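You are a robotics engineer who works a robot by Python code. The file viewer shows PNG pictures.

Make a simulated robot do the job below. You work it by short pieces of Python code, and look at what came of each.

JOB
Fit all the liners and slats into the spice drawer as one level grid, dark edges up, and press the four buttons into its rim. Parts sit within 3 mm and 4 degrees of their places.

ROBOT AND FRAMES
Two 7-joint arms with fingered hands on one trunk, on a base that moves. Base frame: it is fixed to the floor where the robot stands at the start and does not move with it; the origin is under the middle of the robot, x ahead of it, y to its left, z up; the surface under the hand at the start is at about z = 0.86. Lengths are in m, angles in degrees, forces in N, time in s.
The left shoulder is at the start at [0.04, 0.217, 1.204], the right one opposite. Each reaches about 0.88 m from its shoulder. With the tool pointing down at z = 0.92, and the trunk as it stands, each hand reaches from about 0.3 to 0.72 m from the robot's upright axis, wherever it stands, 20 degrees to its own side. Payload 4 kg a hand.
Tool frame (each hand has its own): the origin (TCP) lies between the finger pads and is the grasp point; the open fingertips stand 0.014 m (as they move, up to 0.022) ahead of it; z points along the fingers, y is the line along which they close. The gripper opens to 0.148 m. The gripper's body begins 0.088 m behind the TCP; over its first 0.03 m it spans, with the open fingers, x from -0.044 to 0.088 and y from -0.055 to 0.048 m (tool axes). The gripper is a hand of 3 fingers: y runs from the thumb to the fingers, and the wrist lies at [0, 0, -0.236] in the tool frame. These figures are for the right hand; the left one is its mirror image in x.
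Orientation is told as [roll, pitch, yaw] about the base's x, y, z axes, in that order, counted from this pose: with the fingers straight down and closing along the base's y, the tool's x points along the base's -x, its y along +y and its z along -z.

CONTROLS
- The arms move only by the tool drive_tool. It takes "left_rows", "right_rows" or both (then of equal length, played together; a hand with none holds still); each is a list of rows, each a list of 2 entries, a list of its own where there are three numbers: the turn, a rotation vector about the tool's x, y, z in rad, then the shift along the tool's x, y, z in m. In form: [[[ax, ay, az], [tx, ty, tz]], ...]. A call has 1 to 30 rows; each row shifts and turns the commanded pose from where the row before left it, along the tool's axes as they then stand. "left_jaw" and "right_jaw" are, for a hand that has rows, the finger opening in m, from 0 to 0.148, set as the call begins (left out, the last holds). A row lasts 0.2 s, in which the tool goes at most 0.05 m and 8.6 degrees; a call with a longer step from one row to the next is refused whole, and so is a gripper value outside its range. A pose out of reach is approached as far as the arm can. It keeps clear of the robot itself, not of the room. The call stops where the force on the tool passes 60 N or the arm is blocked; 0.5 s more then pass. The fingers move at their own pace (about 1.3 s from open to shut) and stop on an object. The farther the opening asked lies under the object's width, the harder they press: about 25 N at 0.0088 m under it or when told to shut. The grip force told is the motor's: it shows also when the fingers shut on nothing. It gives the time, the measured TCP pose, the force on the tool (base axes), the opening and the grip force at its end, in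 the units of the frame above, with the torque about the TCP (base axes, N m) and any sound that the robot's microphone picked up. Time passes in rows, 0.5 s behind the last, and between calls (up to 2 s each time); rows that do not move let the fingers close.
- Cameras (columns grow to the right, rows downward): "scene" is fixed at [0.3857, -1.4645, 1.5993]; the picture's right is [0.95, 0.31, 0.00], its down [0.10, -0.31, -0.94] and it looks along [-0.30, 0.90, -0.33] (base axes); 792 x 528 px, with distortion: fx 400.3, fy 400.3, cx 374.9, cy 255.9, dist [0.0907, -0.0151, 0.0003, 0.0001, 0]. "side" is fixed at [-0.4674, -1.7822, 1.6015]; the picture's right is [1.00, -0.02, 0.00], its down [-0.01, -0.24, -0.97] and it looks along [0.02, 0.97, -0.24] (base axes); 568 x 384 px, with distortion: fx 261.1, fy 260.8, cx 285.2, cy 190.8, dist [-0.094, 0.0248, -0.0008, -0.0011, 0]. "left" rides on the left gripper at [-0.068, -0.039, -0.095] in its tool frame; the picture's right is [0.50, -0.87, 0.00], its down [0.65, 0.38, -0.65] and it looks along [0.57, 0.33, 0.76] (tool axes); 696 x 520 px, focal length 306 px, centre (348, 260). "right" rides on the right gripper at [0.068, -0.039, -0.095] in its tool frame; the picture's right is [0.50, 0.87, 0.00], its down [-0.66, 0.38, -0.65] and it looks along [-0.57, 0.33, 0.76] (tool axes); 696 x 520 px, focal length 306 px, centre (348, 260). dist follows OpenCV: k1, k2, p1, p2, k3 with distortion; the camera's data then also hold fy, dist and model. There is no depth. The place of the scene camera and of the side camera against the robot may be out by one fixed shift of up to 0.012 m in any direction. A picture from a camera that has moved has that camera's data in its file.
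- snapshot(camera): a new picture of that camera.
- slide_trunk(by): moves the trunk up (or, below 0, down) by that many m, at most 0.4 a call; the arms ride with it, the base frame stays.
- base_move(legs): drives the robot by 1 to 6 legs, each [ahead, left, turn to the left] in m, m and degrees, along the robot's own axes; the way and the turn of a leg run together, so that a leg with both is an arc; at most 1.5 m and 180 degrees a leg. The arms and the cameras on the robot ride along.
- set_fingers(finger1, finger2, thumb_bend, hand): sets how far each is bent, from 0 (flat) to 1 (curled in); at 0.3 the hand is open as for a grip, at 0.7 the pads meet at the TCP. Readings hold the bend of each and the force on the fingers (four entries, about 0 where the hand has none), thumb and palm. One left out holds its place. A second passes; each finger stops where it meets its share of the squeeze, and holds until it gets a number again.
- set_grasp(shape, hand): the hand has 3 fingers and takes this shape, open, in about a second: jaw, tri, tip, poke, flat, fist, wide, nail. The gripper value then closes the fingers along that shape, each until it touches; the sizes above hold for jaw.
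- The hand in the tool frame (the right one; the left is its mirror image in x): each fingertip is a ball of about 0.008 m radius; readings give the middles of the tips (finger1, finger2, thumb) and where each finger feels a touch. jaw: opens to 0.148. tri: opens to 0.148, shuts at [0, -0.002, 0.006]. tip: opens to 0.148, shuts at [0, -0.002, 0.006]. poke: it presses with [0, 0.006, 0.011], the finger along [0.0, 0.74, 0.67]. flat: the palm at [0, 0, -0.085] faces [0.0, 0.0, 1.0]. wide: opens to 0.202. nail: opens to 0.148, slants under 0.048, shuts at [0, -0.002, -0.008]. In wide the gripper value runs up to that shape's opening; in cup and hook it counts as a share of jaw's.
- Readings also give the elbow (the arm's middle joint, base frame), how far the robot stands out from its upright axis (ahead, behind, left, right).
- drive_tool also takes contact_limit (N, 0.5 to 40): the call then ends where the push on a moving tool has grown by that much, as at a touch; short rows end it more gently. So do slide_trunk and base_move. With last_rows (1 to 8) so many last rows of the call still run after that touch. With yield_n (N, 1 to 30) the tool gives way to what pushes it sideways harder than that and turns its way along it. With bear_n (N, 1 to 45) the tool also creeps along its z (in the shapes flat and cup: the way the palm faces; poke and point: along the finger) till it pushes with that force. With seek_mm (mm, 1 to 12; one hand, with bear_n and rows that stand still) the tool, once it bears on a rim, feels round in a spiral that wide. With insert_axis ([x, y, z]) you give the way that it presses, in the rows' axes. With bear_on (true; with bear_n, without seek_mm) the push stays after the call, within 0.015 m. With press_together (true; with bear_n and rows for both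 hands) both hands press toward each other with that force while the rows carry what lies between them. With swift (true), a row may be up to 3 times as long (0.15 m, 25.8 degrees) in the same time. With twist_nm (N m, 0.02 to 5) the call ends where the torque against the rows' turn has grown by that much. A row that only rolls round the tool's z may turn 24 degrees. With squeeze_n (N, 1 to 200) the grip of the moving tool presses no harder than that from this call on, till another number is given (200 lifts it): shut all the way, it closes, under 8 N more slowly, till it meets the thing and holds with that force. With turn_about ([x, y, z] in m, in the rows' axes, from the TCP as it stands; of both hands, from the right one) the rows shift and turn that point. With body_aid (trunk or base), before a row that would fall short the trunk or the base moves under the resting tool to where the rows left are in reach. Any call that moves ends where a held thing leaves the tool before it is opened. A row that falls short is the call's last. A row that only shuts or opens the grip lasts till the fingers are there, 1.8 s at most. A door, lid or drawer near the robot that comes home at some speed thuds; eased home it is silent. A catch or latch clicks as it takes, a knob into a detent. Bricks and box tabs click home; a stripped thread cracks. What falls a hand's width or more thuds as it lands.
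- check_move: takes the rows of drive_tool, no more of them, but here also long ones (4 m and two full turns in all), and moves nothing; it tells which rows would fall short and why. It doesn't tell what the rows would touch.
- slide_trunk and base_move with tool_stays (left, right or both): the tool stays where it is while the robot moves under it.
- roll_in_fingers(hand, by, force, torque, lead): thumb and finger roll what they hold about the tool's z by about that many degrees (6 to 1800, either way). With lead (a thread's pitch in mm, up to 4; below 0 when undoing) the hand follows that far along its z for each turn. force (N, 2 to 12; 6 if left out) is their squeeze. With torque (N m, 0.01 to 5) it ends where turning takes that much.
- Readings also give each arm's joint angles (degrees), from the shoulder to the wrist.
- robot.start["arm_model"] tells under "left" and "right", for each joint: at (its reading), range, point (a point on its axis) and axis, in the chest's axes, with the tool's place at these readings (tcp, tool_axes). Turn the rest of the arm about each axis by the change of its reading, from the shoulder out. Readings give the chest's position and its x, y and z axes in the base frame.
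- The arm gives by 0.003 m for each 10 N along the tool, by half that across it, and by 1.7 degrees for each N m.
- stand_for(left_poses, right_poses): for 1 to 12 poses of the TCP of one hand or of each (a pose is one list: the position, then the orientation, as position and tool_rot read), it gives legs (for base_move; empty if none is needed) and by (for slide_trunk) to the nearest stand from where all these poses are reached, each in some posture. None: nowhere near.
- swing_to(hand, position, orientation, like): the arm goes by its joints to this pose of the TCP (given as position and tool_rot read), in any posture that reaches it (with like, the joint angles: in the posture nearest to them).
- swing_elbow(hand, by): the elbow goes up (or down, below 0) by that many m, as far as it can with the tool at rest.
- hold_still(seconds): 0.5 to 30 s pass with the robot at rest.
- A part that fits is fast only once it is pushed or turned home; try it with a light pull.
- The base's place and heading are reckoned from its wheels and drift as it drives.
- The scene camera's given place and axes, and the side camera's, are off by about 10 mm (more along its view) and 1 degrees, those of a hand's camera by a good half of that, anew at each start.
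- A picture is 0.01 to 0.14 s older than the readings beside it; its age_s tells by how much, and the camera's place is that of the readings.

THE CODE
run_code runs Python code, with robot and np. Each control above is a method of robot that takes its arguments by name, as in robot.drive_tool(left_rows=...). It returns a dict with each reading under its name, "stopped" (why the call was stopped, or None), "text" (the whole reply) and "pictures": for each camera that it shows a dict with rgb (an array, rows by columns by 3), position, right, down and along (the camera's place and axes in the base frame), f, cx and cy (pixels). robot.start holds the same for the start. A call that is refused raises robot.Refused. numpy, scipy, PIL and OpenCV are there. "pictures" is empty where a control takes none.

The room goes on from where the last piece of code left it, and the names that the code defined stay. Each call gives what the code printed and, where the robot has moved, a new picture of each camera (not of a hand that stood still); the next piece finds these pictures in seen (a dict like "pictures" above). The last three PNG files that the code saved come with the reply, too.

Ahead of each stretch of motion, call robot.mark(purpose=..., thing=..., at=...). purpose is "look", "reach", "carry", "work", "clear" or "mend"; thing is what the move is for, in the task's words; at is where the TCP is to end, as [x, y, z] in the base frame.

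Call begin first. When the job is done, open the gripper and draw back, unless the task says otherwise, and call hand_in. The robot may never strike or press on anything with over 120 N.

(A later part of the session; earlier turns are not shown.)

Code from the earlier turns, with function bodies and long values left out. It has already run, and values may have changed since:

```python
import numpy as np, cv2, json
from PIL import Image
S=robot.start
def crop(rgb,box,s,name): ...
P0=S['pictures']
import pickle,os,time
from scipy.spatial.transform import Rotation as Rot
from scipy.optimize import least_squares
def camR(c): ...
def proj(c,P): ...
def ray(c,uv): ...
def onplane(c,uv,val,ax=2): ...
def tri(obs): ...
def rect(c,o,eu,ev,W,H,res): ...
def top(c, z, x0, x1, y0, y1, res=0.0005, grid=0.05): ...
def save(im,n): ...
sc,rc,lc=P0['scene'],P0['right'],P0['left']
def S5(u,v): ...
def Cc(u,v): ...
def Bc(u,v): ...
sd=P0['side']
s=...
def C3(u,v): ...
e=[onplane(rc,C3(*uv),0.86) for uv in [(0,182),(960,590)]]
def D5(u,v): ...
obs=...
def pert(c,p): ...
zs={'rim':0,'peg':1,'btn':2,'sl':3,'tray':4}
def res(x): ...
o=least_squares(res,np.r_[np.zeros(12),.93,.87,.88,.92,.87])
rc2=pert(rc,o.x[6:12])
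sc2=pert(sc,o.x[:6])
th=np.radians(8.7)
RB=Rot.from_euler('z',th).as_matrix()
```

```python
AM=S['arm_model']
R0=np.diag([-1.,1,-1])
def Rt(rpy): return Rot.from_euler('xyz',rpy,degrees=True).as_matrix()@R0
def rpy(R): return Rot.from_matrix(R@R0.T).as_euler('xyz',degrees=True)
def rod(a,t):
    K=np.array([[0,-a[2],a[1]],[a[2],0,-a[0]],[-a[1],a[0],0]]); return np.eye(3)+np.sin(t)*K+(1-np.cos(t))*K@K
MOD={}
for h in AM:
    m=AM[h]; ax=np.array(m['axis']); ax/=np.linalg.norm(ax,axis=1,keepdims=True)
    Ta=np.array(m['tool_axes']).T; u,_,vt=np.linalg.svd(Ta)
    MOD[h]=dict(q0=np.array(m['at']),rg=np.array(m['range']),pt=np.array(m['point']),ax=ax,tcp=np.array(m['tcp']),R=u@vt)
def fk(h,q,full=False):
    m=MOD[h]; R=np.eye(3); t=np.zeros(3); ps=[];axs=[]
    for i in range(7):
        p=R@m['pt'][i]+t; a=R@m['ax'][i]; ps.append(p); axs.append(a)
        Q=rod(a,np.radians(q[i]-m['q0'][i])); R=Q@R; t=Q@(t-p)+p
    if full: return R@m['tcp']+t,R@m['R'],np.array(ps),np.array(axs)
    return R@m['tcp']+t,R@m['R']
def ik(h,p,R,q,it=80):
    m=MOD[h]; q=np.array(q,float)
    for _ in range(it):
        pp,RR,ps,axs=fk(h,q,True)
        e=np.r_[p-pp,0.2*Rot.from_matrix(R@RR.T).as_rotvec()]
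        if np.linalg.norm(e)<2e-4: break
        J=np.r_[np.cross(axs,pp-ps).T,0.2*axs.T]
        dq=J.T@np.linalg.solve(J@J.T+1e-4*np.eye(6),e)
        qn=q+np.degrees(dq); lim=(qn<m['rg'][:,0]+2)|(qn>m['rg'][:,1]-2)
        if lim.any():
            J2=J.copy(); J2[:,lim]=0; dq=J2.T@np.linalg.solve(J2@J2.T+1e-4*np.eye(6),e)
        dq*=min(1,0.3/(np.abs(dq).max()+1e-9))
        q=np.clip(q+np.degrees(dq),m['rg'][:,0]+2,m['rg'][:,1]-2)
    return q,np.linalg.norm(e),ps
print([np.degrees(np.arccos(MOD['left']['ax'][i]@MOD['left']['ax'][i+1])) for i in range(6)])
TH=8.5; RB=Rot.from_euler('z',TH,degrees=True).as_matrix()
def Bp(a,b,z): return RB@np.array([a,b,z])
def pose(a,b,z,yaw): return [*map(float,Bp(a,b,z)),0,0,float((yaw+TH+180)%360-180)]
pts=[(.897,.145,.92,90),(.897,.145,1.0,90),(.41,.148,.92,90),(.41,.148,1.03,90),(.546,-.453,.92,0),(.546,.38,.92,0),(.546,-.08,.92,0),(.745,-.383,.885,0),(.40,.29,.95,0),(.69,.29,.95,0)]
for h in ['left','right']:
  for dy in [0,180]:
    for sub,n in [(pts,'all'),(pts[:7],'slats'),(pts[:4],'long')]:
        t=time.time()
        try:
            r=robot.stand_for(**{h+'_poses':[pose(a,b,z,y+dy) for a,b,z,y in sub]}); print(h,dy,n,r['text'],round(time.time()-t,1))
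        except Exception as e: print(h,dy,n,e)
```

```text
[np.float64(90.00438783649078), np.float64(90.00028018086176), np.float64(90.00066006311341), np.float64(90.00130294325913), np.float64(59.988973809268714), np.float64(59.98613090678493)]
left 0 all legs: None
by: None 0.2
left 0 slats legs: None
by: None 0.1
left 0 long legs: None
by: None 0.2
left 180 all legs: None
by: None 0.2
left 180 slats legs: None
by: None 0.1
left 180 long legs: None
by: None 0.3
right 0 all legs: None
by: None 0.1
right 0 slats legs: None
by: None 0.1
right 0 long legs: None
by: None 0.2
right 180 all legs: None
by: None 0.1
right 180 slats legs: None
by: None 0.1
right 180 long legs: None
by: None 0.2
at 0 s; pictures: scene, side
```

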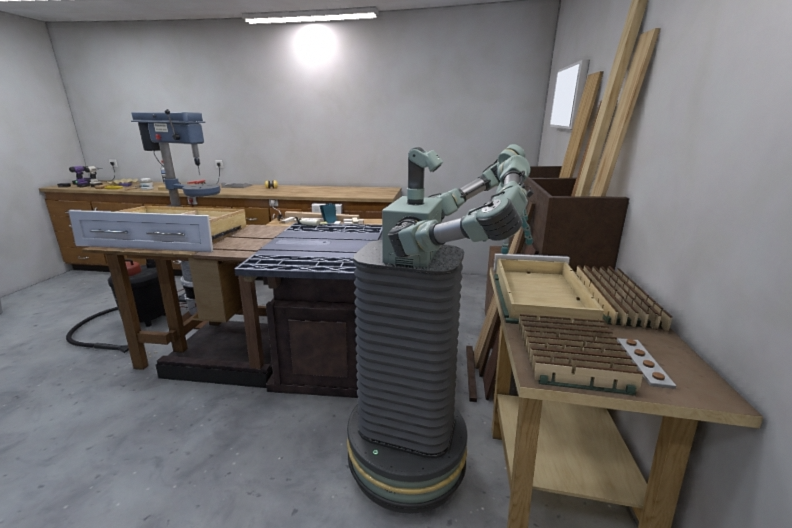

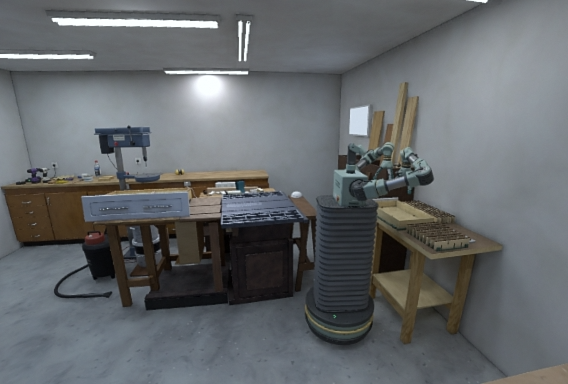

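```python
def wristpt(h,q):
    p,R,ps,axs=fk(h,q,True); return p-0.236*R[:,2],ps
w,ps=wristpt('left',MOD['left']['q0']); print(w,ps)
best=0
for e in [2,5,10,15,20,30,60,144]:
    q=MOD['left']['q0'].copy(); q[3]=e; w,ps=wristpt('left',q); print(e,np.linalg.norm(w-ps[1]))
for sub in [[(.897,.145,.92,90)],[(.897,.145,.92,90),(.897,.145,1.0,90)],[(.897,.145,.92,90),(.55,.145,.92,90)],[(.897,.145,.92,90),(.48,.145,.92,90)],[(.897,.145,.92,90),(.44,.145,.92,90)],[(.80,.145,.92,90),(.41,.145,.92,90)]]:
  for h in ['left','right']:
    r=robot.stand_for(**{h+'_poses':[pose(*s) for s in sub]}); print(h,sub,r['text'].replace('\n',' '))
# reach map for left arm in chest frame
rng=np.random.default_rng(0)
def reach(h,p,R,tries=4):
    m=MOD[h]
    for i in range(tries):
        q0=m['q0'].copy() if i==0 else m['q0']+rng.normal(0,30,7)
        if i: q0[6]=rng.uniform(-150,150)
        q,e,ps=ik(h,p,R,np.clip(q0,m['rg'][:,0]+3,m['rg'][:,1]-3),50)
        if e<1e-3: return q,ps
    return None,None
for dz in [-0.41,-0.284,-0.2]:
    print('tcp dz',dz,' columns y=0.9..-0.4')
    for x in np.arange(0.7,-0.21,-0.1):
        print('%5.2f '%x+''.join('#' if reach('left',np.array([x,y,dz]),Rt([0,0,0]),3)[0] is not None else '.' for y in np.arange(0.9,-0.41,-0.05)))
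```

```text
[0.3384 0.1557 0.241 ] [[0.035  0.1462 0.001 ]
 [0.035  0.2164 0.001 ]
 [0.1113 0.2837 0.0416]
 [0.3019 0.4178 0.151 ]
 [0.3301 0.3378 0.1911]
 [0.3384 0.1557 0.2406]
 [0.3388 0.1557 0.1856]]
2 0.644027005440696
5 0.645102623798098
10 0.6459304997536771
15 0.645551118651698
20 0.6439652420684016
30 0.6371891608692816
60 0.588733392711981
144 0.2692964851200032
left [(0.897, 0.145, 0.92, 90)] legs: [[0.075, 0.15, 0.0], [0.0, 0.0, -60.0]] by: 0.0
right [(0.897, 0.145, 0.92, 90)] legs: [[0.075, 0.15, 0.0], [0.0, 0.0, 90.0]] by: 0.0
left [(0.897, 0.145, 0.92, 90), (0.897, 0.145, 1.0, 90)] legs: [[0.075, 0.15, 0.0], [0.0, 0.0, -60.0]] by: 0.0
right [(0.897, 0.145, 0.92, 90), (0.897, 0.145, 1.0, 90)] legs: [[0.075, 0.225, 0.0], [0.0, 0.0, 90.0]] by: 0.0
left [(0.897, 0.145, 0.92, 90), (0.55, 0.145, 0.92, 90)] legs: [[0.075, 0.15, 0.0], [0.0, 0.0, -60.0]] by: 0.1
right [(0.897, 0.145, 0.92, 90), (0.55, 0.145, 0.92, 90)] legs: [[0.075, 0.15, 0.0], [0.0, 0.0, 90.0]] by: 0.1
left [(0.897, 0.145, 0.92, 90), (0.48, 0.145, 0.92, 90)] legs: None by: None
right [(0.897, 0.145, 0.92, 90), (0.48, 0.145, 0.92, 90)] legs: None by: None
left [(0.897, 0.145, 0.92, 90), (0.44, 0.145, 0.92, 90)] legs: None by: None
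right [(0.897, 0.145, 0.92, 90), (0.44, 0.145, 0.92, 90)] legs: None by: None
left [(0.8, 0.145, 0.92, 90), (0.41, 0.145, 0.92, 90)] legs: [[0.15, -0.15, 0.0], [0.0, 0.0, -60.0]] by: 0.0
right [(0.8, 0.145, 0.92, 90), (0.41, 0.145, 0.92, 90)] legs: [[0.075, 0.075, 0.0], [0.0, 0.0, 60.0]] by: 0.1
tcp dz -0.41  columns y=0.9..-0.4
 0.70 ...........................
 0.60 .........##########........
 0.50 ......################.....
 0.40 ....###################....
 0.30 ...####################....
 0.20 ..#########......######....
 0.10 ..########........###......
 0.00 ...#######.................
-0.10 ..#.#######................
-0.20 ...#####.####.#.#..........
tcp dz -0.284  columns y=0.9..-0.4
 0.70 ...........................
 0.60 ........############.......
 0.50 .....#################.....
 0.40 ....###################....
 0.30 ...##########...#######....
 0.20 ..########.........###.....
 0.10 ..#######..................
 0.00 ...#....#..................
-0.10 ..#.#.#....................
-0.20 ..#.#...#..................
tcp dz -0.2  columns y=0.9..-0.4
 0.70 ...........................
 0.60 ........############.......
 0.50 .....#################.....
 0.40 ....###################....
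 0.30 ...#########....#######....
 0.20 ..########.........###.....
 0.10 ...######..................
 0.00 .#....##...................
-0.10 ...#.#..#..................
-0.20 ...#...#...................
at 0 s; pictures: scene, side
```

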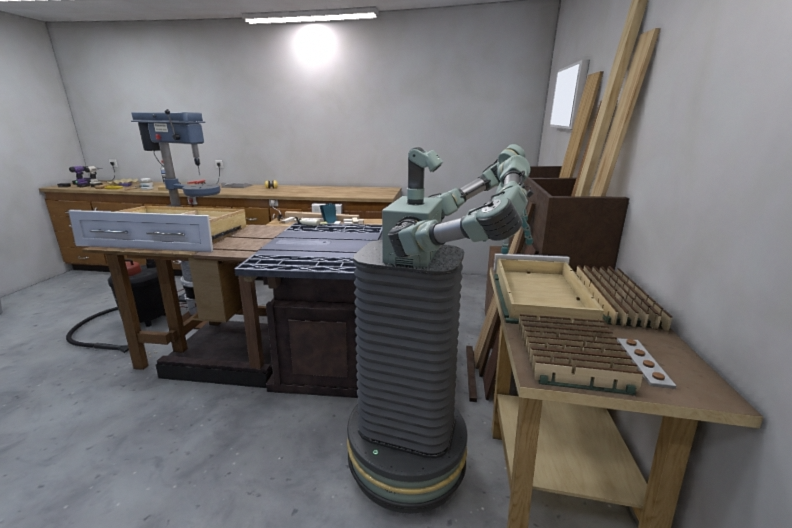

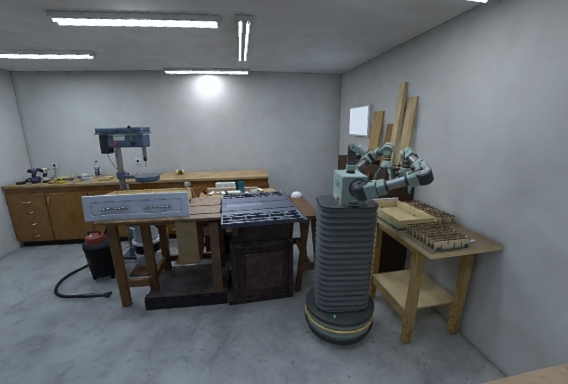

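```python
crop(sc['rgb'],(440,0,700,400),2.8,'a.png')
crop(sd['rgb'],(320,70,450,300),5,'b.png')
crop(rc['rgb'],(460,80,696,520),2.5,'c.png')
```

```text
at 0 s; pictures: a.png, b.png, c.png
```

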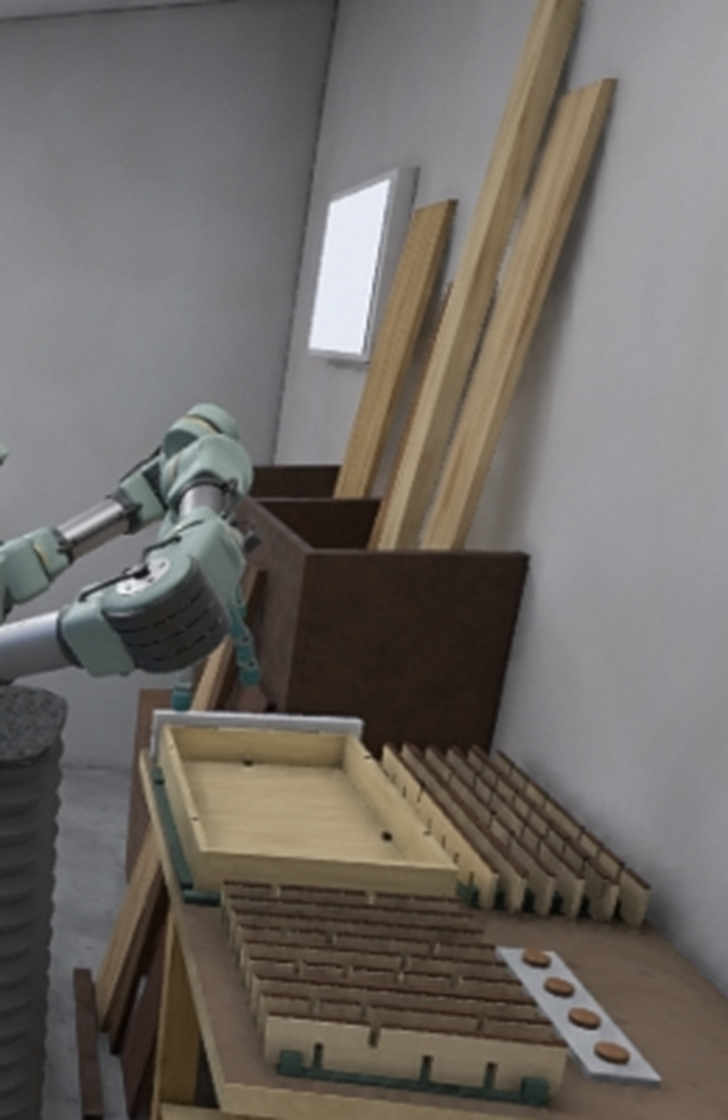

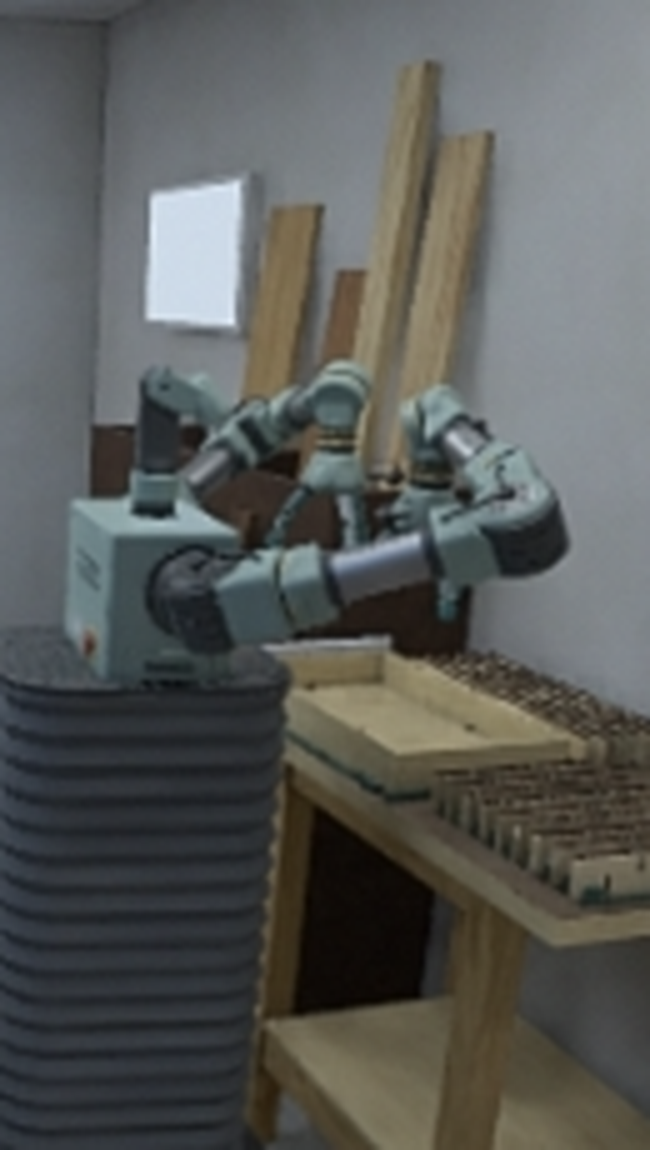

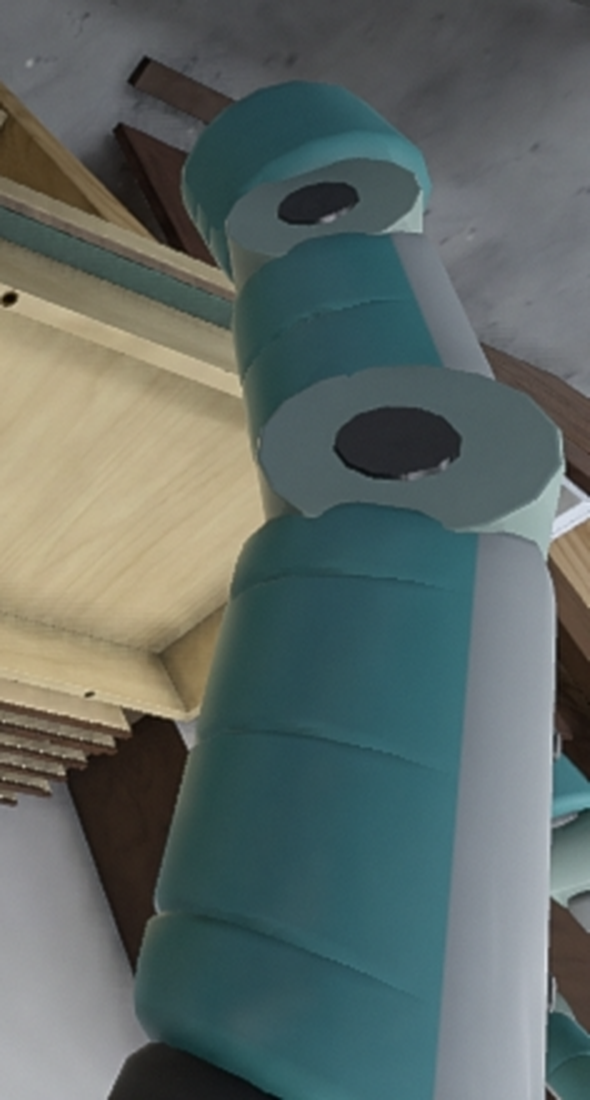

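```python
def inB(c):
    d=dict(c)
    for k in ['position','right','down','along']: d[k]=c[k]@RB
    return d
sb=inB(sc2)
p=onplane(sb,np.array([440+528/2.8,553/2.8]),0.94,0); print('box wall corner',p, 'front corner',onplane(sb,np.array([440+305/2.8,552/2.8]),p[1],1))
LOG=[]; VIEWS=[]; ST={'r':S,'stand':0}
def brief(r,hs=('left','right')):
    s='t=%.1f stop=%s'%(r['time_s'],r['stopped'])
    for h in hs:
        s+='\n %s p=%s rpy=%s F=%s T=%s w=%.4f g=%.1f q=%s'%(h,r[h+'_position'],r[h+'_tool_rot'],r[h+'_force'],r[h+'_torque'],r[h+'_grip_width'],r[h+'_gripper_force'],r[h+'_joint angles'])
    print(s)
def note(r):
    ST['r']=r; LOG.append({k:v for k,v in r.items() if k!='pictures'}); return r
def shot(h,tag=''):
    c=dict(robot.snapshot(camera=h)['pictures'][h]); r=ST['r']
    c.update(hand=h,stand=ST['stand'],tag=tag,idx=len(VIEWS),odo=r['robot x, y, heading'])
    if h in('left','right'): c.update(tcp=np.array(r[h+'_position']),rot=np.array(r[h+'_tool_rot']),tips=np.array(r[h+'_fingertips']),q=r[h+'_joint angles'])
    VIEWS.append(c); pickle.dump(c,open('view%03d.pkl'%c['idx'],'wb')); return c
for h in ['right','left']: shot(h,'start')
robot.mark(purpose='reach',thing='liners and slats on the bench',at=[0.44,0.115,1.19])
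r=note(robot.base_move(legs=[[0.077,0.176,8.5]])); ST['stand']+=1
print(r['text']); print(r.keys())
```

```text
box wall corner [0.94   0.523  1.2164] front corner [0.6123 0.523  1.2155]
time_s: 2.1
left_position: [0.3906, 0.3824, 1.2037]
left_tool_rot: [-0.2, 0.3, 7.8]
left_force: [-0.1, 0.8, 0.2]
left_torque: [0.01, 0.0, 0.02]
left_grip_width: 0.1478
left_gripper_force: 0.1
left_shape: jaw
left_bend: [0.3, 0.3, 0.3]
left_finger forces: [0.0, 0.0, 0.0, 0.0, 0.1, 0.1]
left_fingertips: [[-0.0706, 0.0411, 0.0054], [0.0704, 0.0409, 0.0057], [-0.0004, -0.0831, 0.0059]]
left_joint angles: [117.7, 38.0, -76.3, 117.6, -104.3, 133.1, -51.9]
left_elbow: [0.3123, 0.6357, 1.3519]
right_position: [0.4417, 0.1116, 1.1923]
right_tool_rot: [0.1, 0.2, 7.7]
right_force: [-0.4, 0.5, -0.6]
right_torque: [-0.01, -0.02, 0.03]
right_grip_width: 0.1477
right_gripper_force: 0.0
right_shape: jaw
right_bend: [0.3, 0.3, 0.3]
right_finger forces: [0.0, 0.0, 0.0, 0.1, 0.0, 0.1]
right_fingertips: [[0.0705, 0.0412, 0.0062], [-0.071, 0.0409, 0.0057], [-0.0005, -0.0815, 0.0053]]
right_joint angles: [112.4, 31.6, -72.7, 115.2, -109.7, 135.2, 130.8]
right_elbow: [0.448, -0.1511, 1.3349]
trunk travel left (down, up): [-0.375, 0.131]
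robot x, y, heading: [0.0674, 0.1789, 7.6]
stands out: [0.447, 0.276, 0.49, 0.451]
chest position: [0.0691, 0.1817, 1.2039]
chest axes: [[0.9909, 0.1342, -0.0047], [-0.1342, 0.991, -0.0019], [0.0045, 0.0025, 1.0]]
dict_keys(['stopped', 'text', 'time_s', 'left_position', 'left_tool_rot', 'left_force', 'left_torque', 'left_grip_width', 'left_gripper_force', 'left_shape', 'left_bend', 'left_finger forces', 'left_fingertips', 'left_joint angles', 'left_elbow', 'right_position', 'right_tool_rot', 'right_force', 'right_torque', 'right_grip_width', 'right_gripper_force', 'right_shape', 'right_bend', 'right_finger forces', 'right_fingertips', 'right_joint angles', 'right_elbow', 'trunk travel left (down, up)', 'robot x, y, heading', 'stands out', 'chest position', 'chest axes', 'pictures'])
at 2 s; pictures: scene, right, left, side
```

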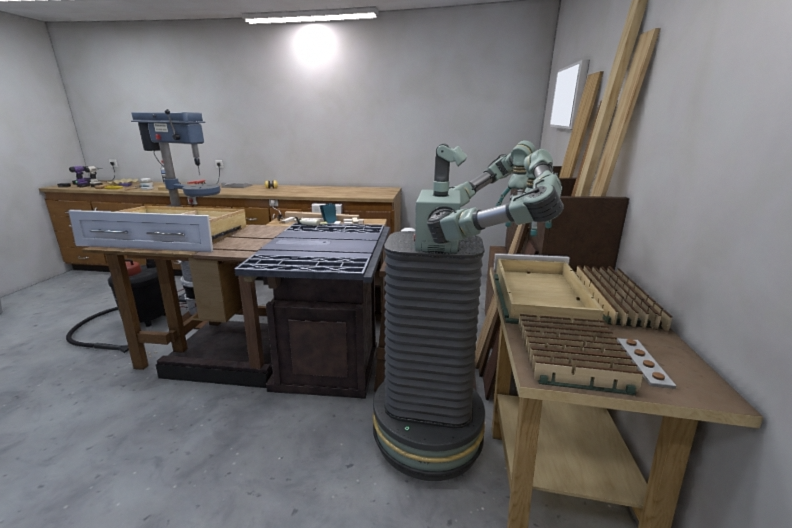

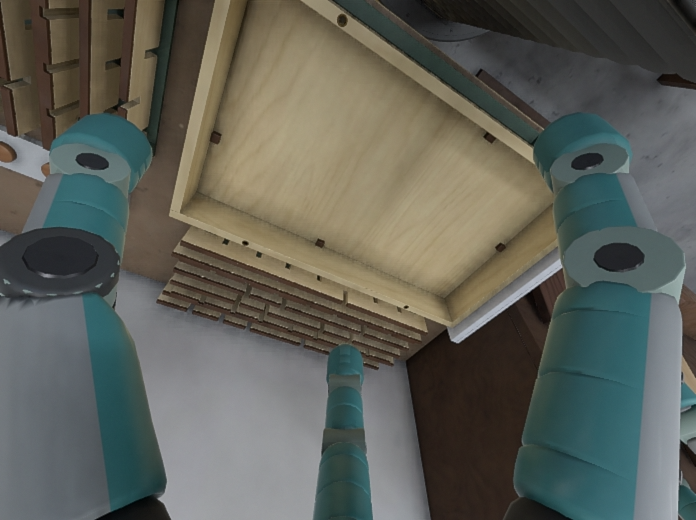

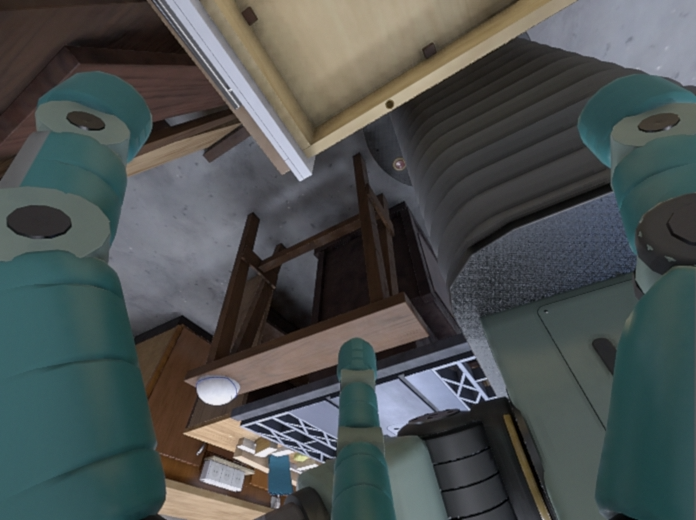

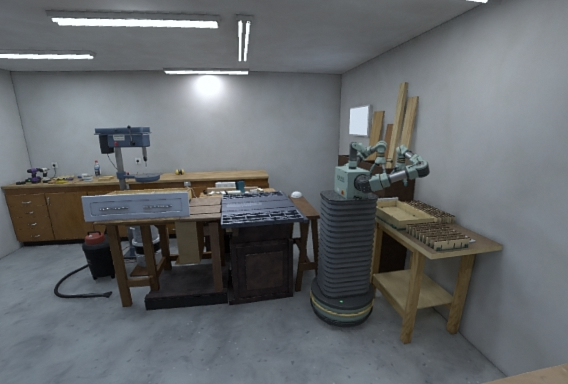

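```python
for h in ['right','left']: shot(h,'standA')
for c in VIEWS:
    R=Rt(c['rot']); print(c['hand'],(c['position']-c['tcp'])@R, (R.T@camR(c))[:,0],(R.T@camR(c))[:,2])
c=VIEWS[2]
crop(c['rgb'],(150,0,570,380),3,'a.png')
crop(c['rgb'],(0,0,240,200),5,'b.png')
save(top(inB(c),0.93,0.35,0.95,-0.4,0.5,0.0007),'c.png')
```

```text
right [ 0.0688 -0.0396 -0.0964] [0.502  0.8649 0.0001] [-0.565   0.3278  0.7571]
left [-0.0662 -0.0394 -0.0943] [ 0.4989 -0.8667 -0.0018] [0.5667 0.3246 0.7573]
right [ 0.0684 -0.0384 -0.0945] [0.4975 0.8675 0.0025] [-0.5677  0.3233  0.7571]
left [-0.0668 -0.0388 -0.0945] [ 0.5    -0.866   0.0013] [0.5639 0.3267 0.7585]
at 2 s; pictures: a.png, b.png, c.png
```

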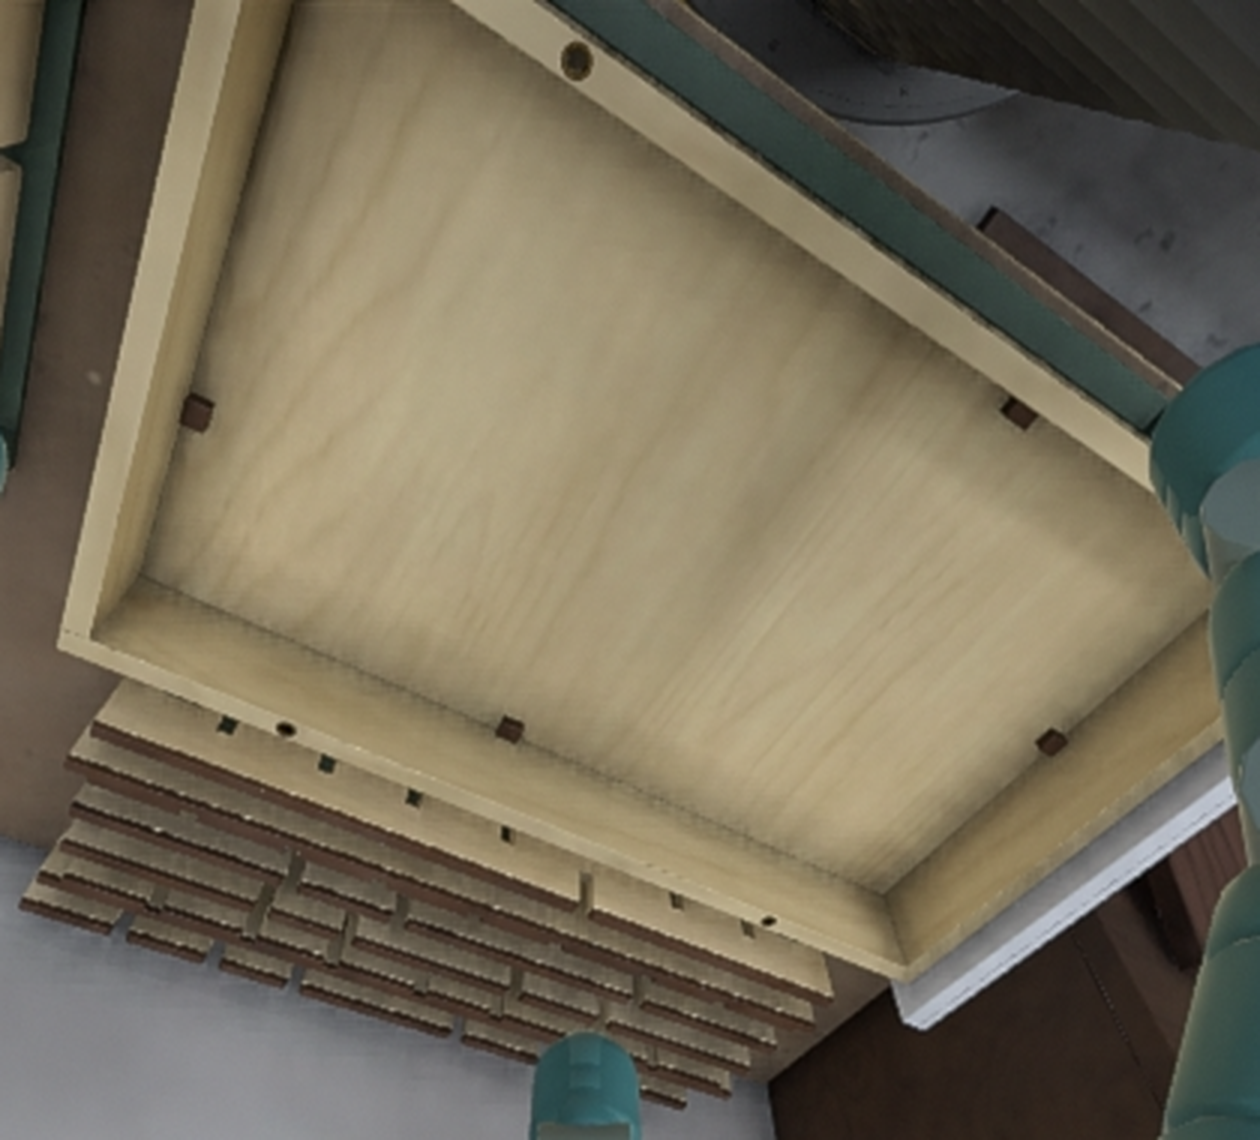

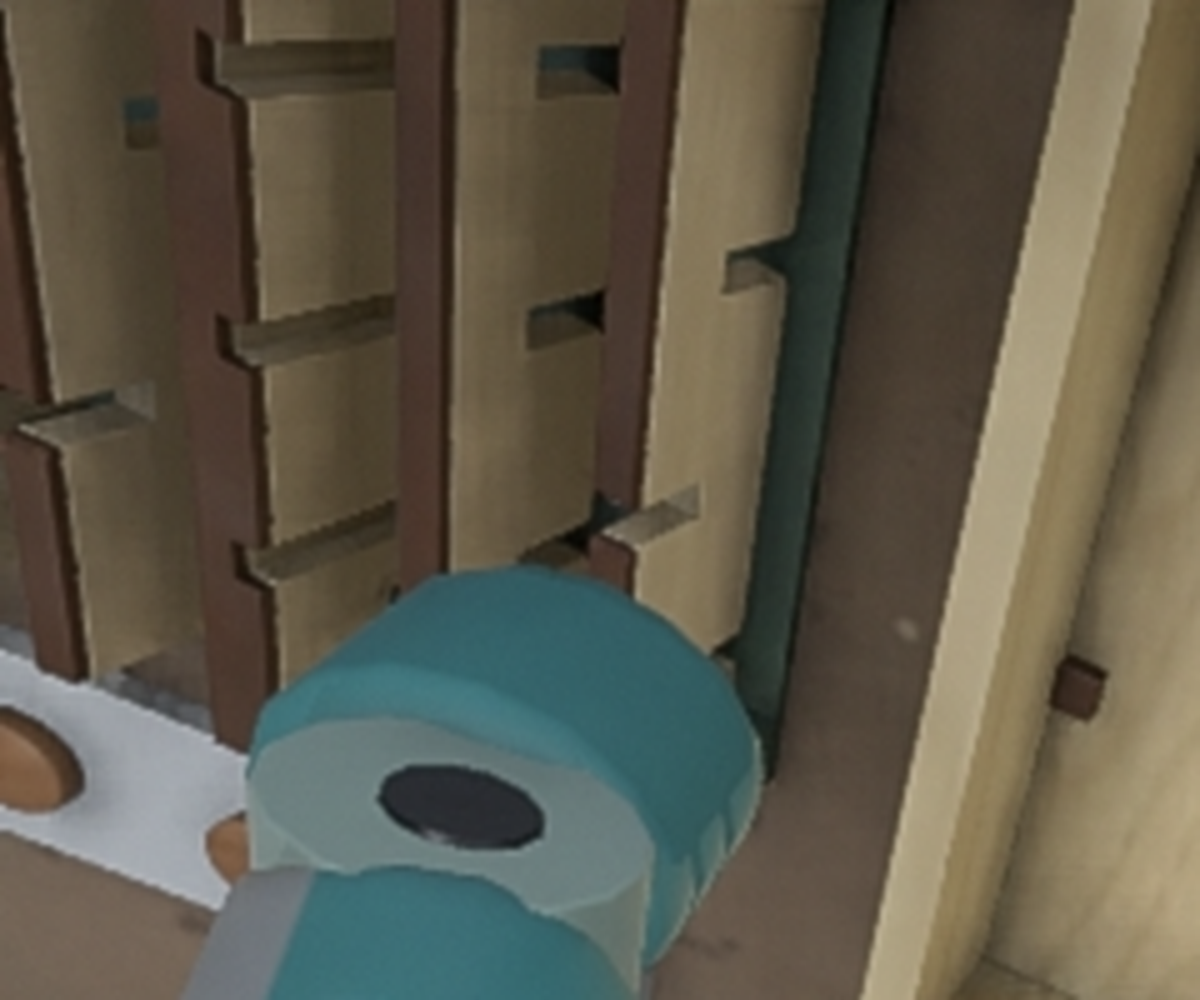

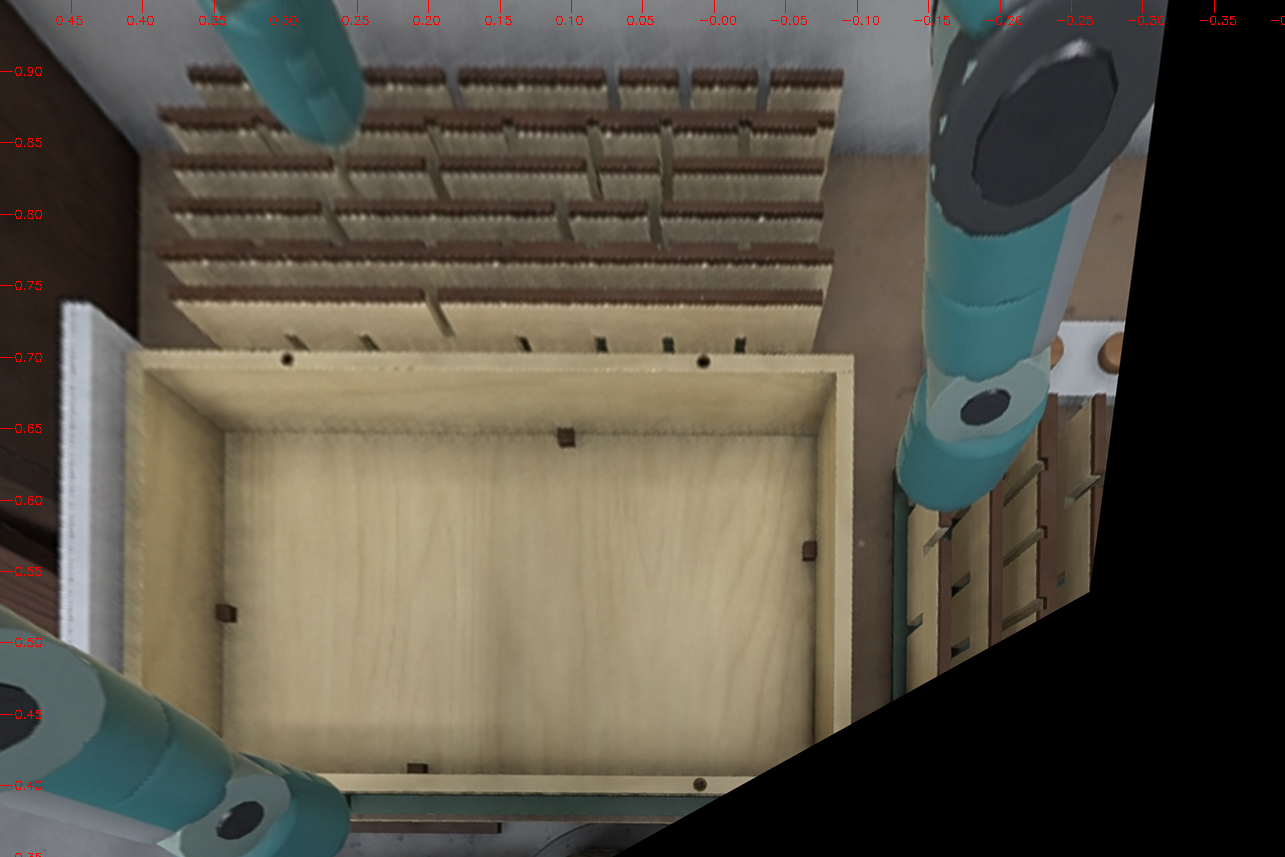

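```python
# all planning in the bench frame (a,b,z); yaw is counted from the bench's a axis
def RY(yaw,tilt=(0,0)): return Rot.from_rotvec(np.radians([tilt[0],tilt[1],0])).as_matrix()@Rt([0,0,yaw])
def meas(h,r=None):
    r=r or ST['r']; return np.array(r[h+'_position'])@RB, RB.T@Rt(r[h+'_tool_rot'])
def yawtilt(R,near=0):
    z=R[:,2]; v=np.cross([0,0,-1],z); s=np.linalg.norm(v); v=v/s*np.arctan2(s,-z[2]) if s>1e-9 else v*0
    M=Rot.from_rotvec(-v).as_matrix()@R; y=rpy(M)[2]; y+=360*np.round((near-y)/360)
    return y,np.degrees(v[:2])
CMD={}
def sync(h,near=None):
    p,R=meas(h); y,t=yawtilt(R,near if near is not None else (CMD[h][3] if h in CMD else 0)); CMD[h]=np.r_[p,y,t]
def W(a,b,z,yaw,ta=0,tb=0): return np.array([a,b,z,yaw,ta,tb],float)
def PR(w): return w[:3],RY(w[3],w[4:6])
def dense(w0,ws,rad):
    pts=[np.array(w0)]+[np.array(w,float) for w in ws]; out=[pts[0]]
    for i in range(1,len(pts)-1):
        A,Bq,C=pts[i-1],pts[i],pts[i+1]
        l1=np.linalg.norm((Bq-A)[:3])+1e-9;l2=np.linalg.norm((C-Bq)[:3])+1e-9
        s=Bq+(A-Bq)*min(0.5,rad/l1); e=Bq+(C-Bq)*min(0.5,rad/l2)
        for t in np.linspace(0,1,12): out.append((1-t)**2*s+2*t*(1-t)*Bq+t*t*e)
    out.append(pts[-1]); return np.array(out)
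def plan(w0,ws,v=0.04,om=8.0,rad=0.03,n=None,ease=True):
    D=dense(w0,ws,rad); d=np.diff(D,axis=0)
    c=np.maximum(np.linalg.norm(d[:,:3],axis=1)/v,np.linalg.norm(d[:,3:],axis=1)/om); s=np.r_[0,np.cumsum(c+1e-9)]
    if n is None: n=max(1,int(np.ceil(s[-1]+(1.9 if ease else -1e-6))))
    wts=np.ones(n)
    if ease and n>=3:
        wts[0]=wts[-1]=0.35
        if n>=5: wts[1]=wts[-2]=0.75
    u=np.cumsum(wts)/wts.sum()*s[-1]
    return np.stack([np.interp(u,s,D[:,k]) for k in range(6)],1)
def rows_of(w0,path):
    rows=[];p,R=PR(w0)
    for w in path:
        p2,R2=PR(w); rows.append([Rot.from_matrix(R.T@R2).as_rotvec().tolist(),(R.T@(p2-p)).tolist()]); p,R=p2,R2
    return rows
def build(T,v,om,rad,ease=True):
    T={h:([w] if np.ndim(w)==1 else w) for h,w in T.items() if w is not None}
    n=max(len(plan(CMD[h],T[h],v,om,rad,ease=ease)) for h in T)
    return {h:plan(CMD[h],T[h],v,om,rad,n,ease) for h in T}
def check(right=None,left=None,v=0.04,om=8.0,rad=0.03):
    Pth=build(dict(right=right,left=left),v,om,rad)
    k=int(np.ceil(len(list(Pth.values())[0])/30))
    r=robot.check_move(**{h+'_rows':rows_of(CMD[h],P[::-1][::k][::-1]) for h,P in Pth.items()}); print(r['text']); return r
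def go(right=None,left=None,v=0.04,om=8.0,rad=0.03,ease=True,still=0,quiet=False,**kw):
    Pth=build(dict(right=right,left=left),v,om,rad,ease)
    rows={h:rows_of(CMD[h],P)+[[[0,0,0],[0,0,0]]]*still for h,P in Pth.items()}; n=len(list(rows.values())[0])
    k=int(np.ceil(n/30)); m=int(np.ceil(n/k))
    for i in range(0,n,m):
        r=note(robot.drive_tool(**{h+'_rows':rw[i:i+m] for h,rw in rows.items()},**kw))
        if r['stopped']: break
    for h,P in Pth.items():
        CMD[h]=P[-1].copy(); p,R=meas(h); y,t=yawtilt(R,CMD[h][3]); e=np.r_[(p-CMD[h][:3])*1000,y-CMD[h][3],t-CMD[h][4:]]
        if not quiet or r['stopped']: print('t=%.1f'%r['time_s'],h,'cmd',CMD[h],'err(mm,deg)',e.round(1),'F',(np.array(r[h+'_force'])@RB).round(1),'T',(np.array(r[h+'_torque'])@RB).round(2),'w',r[h+'_grip_width'],'g',r[h+'_gripper_force'],'q',r[h+'_joint angles'])
        if r['stopped'] or np.abs(e[:3]).max()>6 or np.abs(e[3:]).max()>3: print('  STOP/short:',r['stopped']); sync(h)
    ex=[l for l in r['text'].split('\n') if not any(l.startswith(p) for p in ('time_s','left_','right_','trunk travel','robot x','stands out','chest '))]
    if ex: print('  ',ex)
    return r
def mark(purpose,thing,w): robot.mark(purpose=purpose,thing=thing,at=[round(float(x),4) for x in RB@np.array(w[:3])])
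_shot=shot
def shot(h,tag=''):
    c=_shot(h,tag)
    if h in CMD: c['cmd']=CMD[h].copy()
    pickle.dump(c,open('view%03d.pkl'%c['idx'],'wb')); return c
sync('right');sync('left'); print(CMD)
wr=W(0.57,0.04,1.09,45); wl=W(0.50,0.42,1.13,120)
check(right=wr,left=wl)
```

```text
{'right': array([ 0.4533,  0.0451,  1.1923, -0.8002,  0.1028,  0.1986]), 'left': array([ 0.4428,  0.3205,  1.2037, -0.6995, -0.1963,  0.3024])}
every row is in reach
left fingertips at the last pose, as now bent (base frame): [[0.355, 0.518, 1.127], [0.443, 0.407, 1.127], [0.495, 0.539, 1.127]]
right fingertips at the last pose, as now bent (base frame): [[0.48, 0.088, 1.085], [0.565, 0.202, 1.085], [0.621, 0.071, 1.085]]
at 2 s; pictures: scene, side
```

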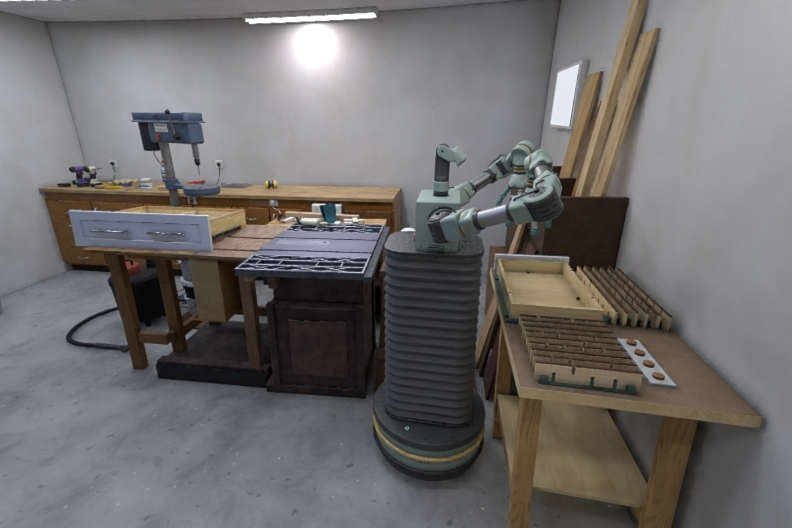

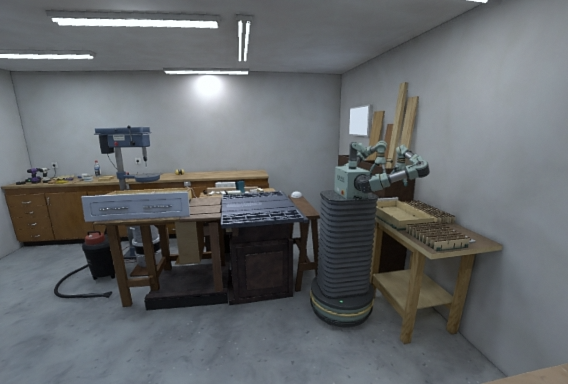

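```python
mark('reach','long liner',wr)
go(right=wr,left=wl)
note(robot.set_grasp(shape='wide',hand='left'))
brief(ST['r'])
for h in ['right','left']: shot(h,'in1')
```

```text
t=6.8 right cmd [ 0.57  0.04  1.09 45.    0.    0.  ] err(mm,deg) [-4.1 -3.1  1.6 -0.3 -0.1 -0.1] F [ 0.1  0.1 -0.6] T [-0.04  0.02 -0.01] w 0.1477 g 0.1 q [105.7, 30.6, -89.0, 101.1, -115.2, 118.4, 75.9]
t=6.8 left cmd [  0.5    0.42   1.13 120.     0.     0.  ] err(mm,deg) [-2.7  0.2  1.9 -0.2  0.4 -0.3] F [-0.3 -0.2  0.1] T [0.04 0.01 0.02] w 0.1478 g 0.1 q [103.0, 51.8, -73.5, 116.5, -126.1, 142.0, 44.3]
   ["left joints allow a turn about the tool's z of: [220.0, -140.0]", "right joints allow a turn about the tool's z of: [120.0, -250.0]"]
t=7.8 stop=None
 left p=[0.4297, 0.4891, 1.1319] rpy=[-0.5, -0.2, 128.3] F=[-0.2, -0.2, 0.7] T=[0.01, -0.01, 0.03] w=0.2020 g=0.1 q=[103.0, 51.8, -73.5, 116.5, -126.1, 142.0, 44.3]
 right p=[0.5543, 0.1201, 1.0915] rpy=[0.0, 0.1, 53.2] F=[-0.8, -0.2, 1.1] T=[0.02, 0.0, 0.01] w=0.1477 g=0.0 q=[105.7, 30.6, -89.0, 101.1, -115.2, 118.4, 75.8]
at 8 s; pictures: scene, right, left, side
```

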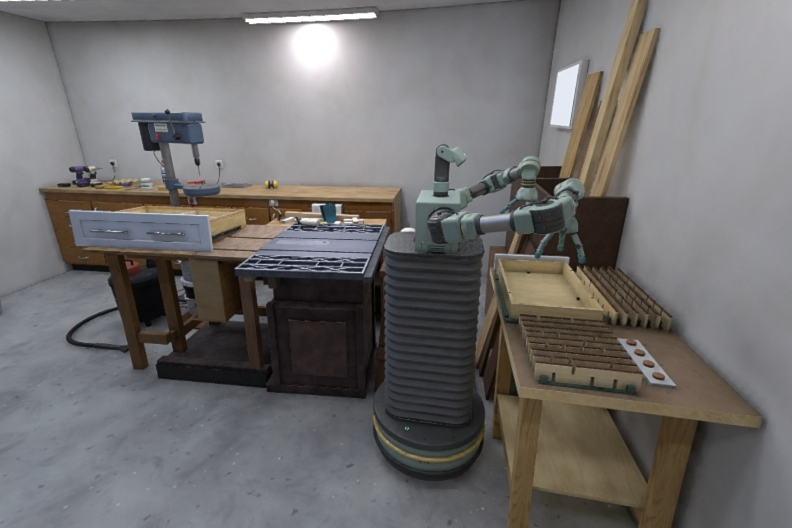

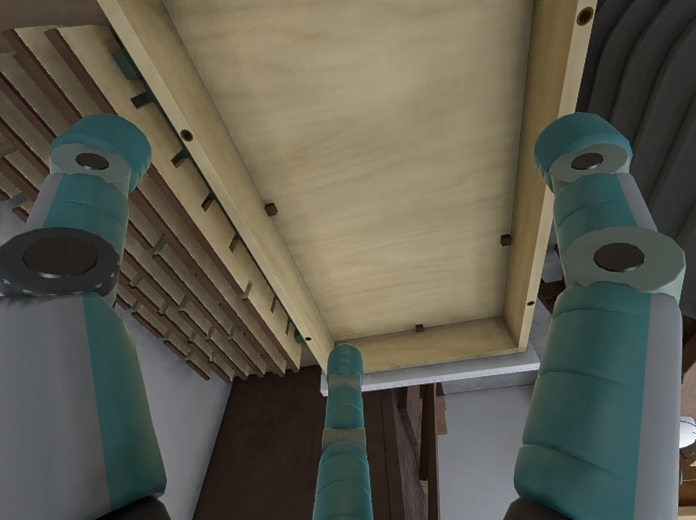

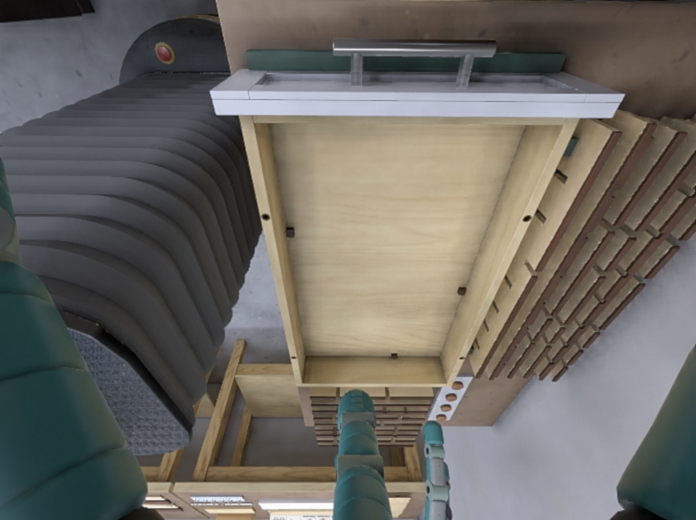

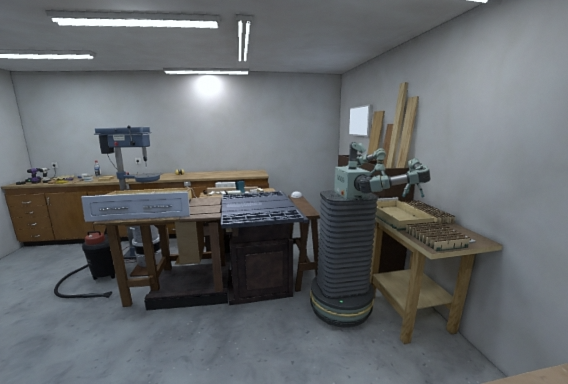

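```python
wr=W(0.71,0.06,1.04,75)
mark('reach','long liner',W(0.775,0.15,0.92,90))
go(right=wr,right_jaw=0.03)
c=shot('right','in2'); shot('left','in2'); print(ST['r']['right_fingertips'],ST['r']['right_bend'])
crop(c['rgb'],(0,0,696,520),2,'a.png')
```

```text
t=10.3 right cmd [ 0.71  0.06  1.04 75.    0.    0.  ] err(mm,deg) [-2.3 -6.5  1.6 -0.3 -0.1  0. ] F [ 0.  -0.4  0.8] T [-0.01 -0.01 -0.01] w 0.0289 g 0.0 q [101.7, 14.5, -99.3, 59.5, -112.5, 109.8, 23.1]
  STOP/short: None
   ["right joints allow a turn about the tool's z of: [170.0, -190.0]"]
[[0.0107, 0.0062, 0.0015], [-0.0112, 0.0072, 0.0021], [0.0004, -0.0177, 0.0031]] [0.7, 0.7, 0.62]
at 10 s; pictures: scene, right, side, a.png
```

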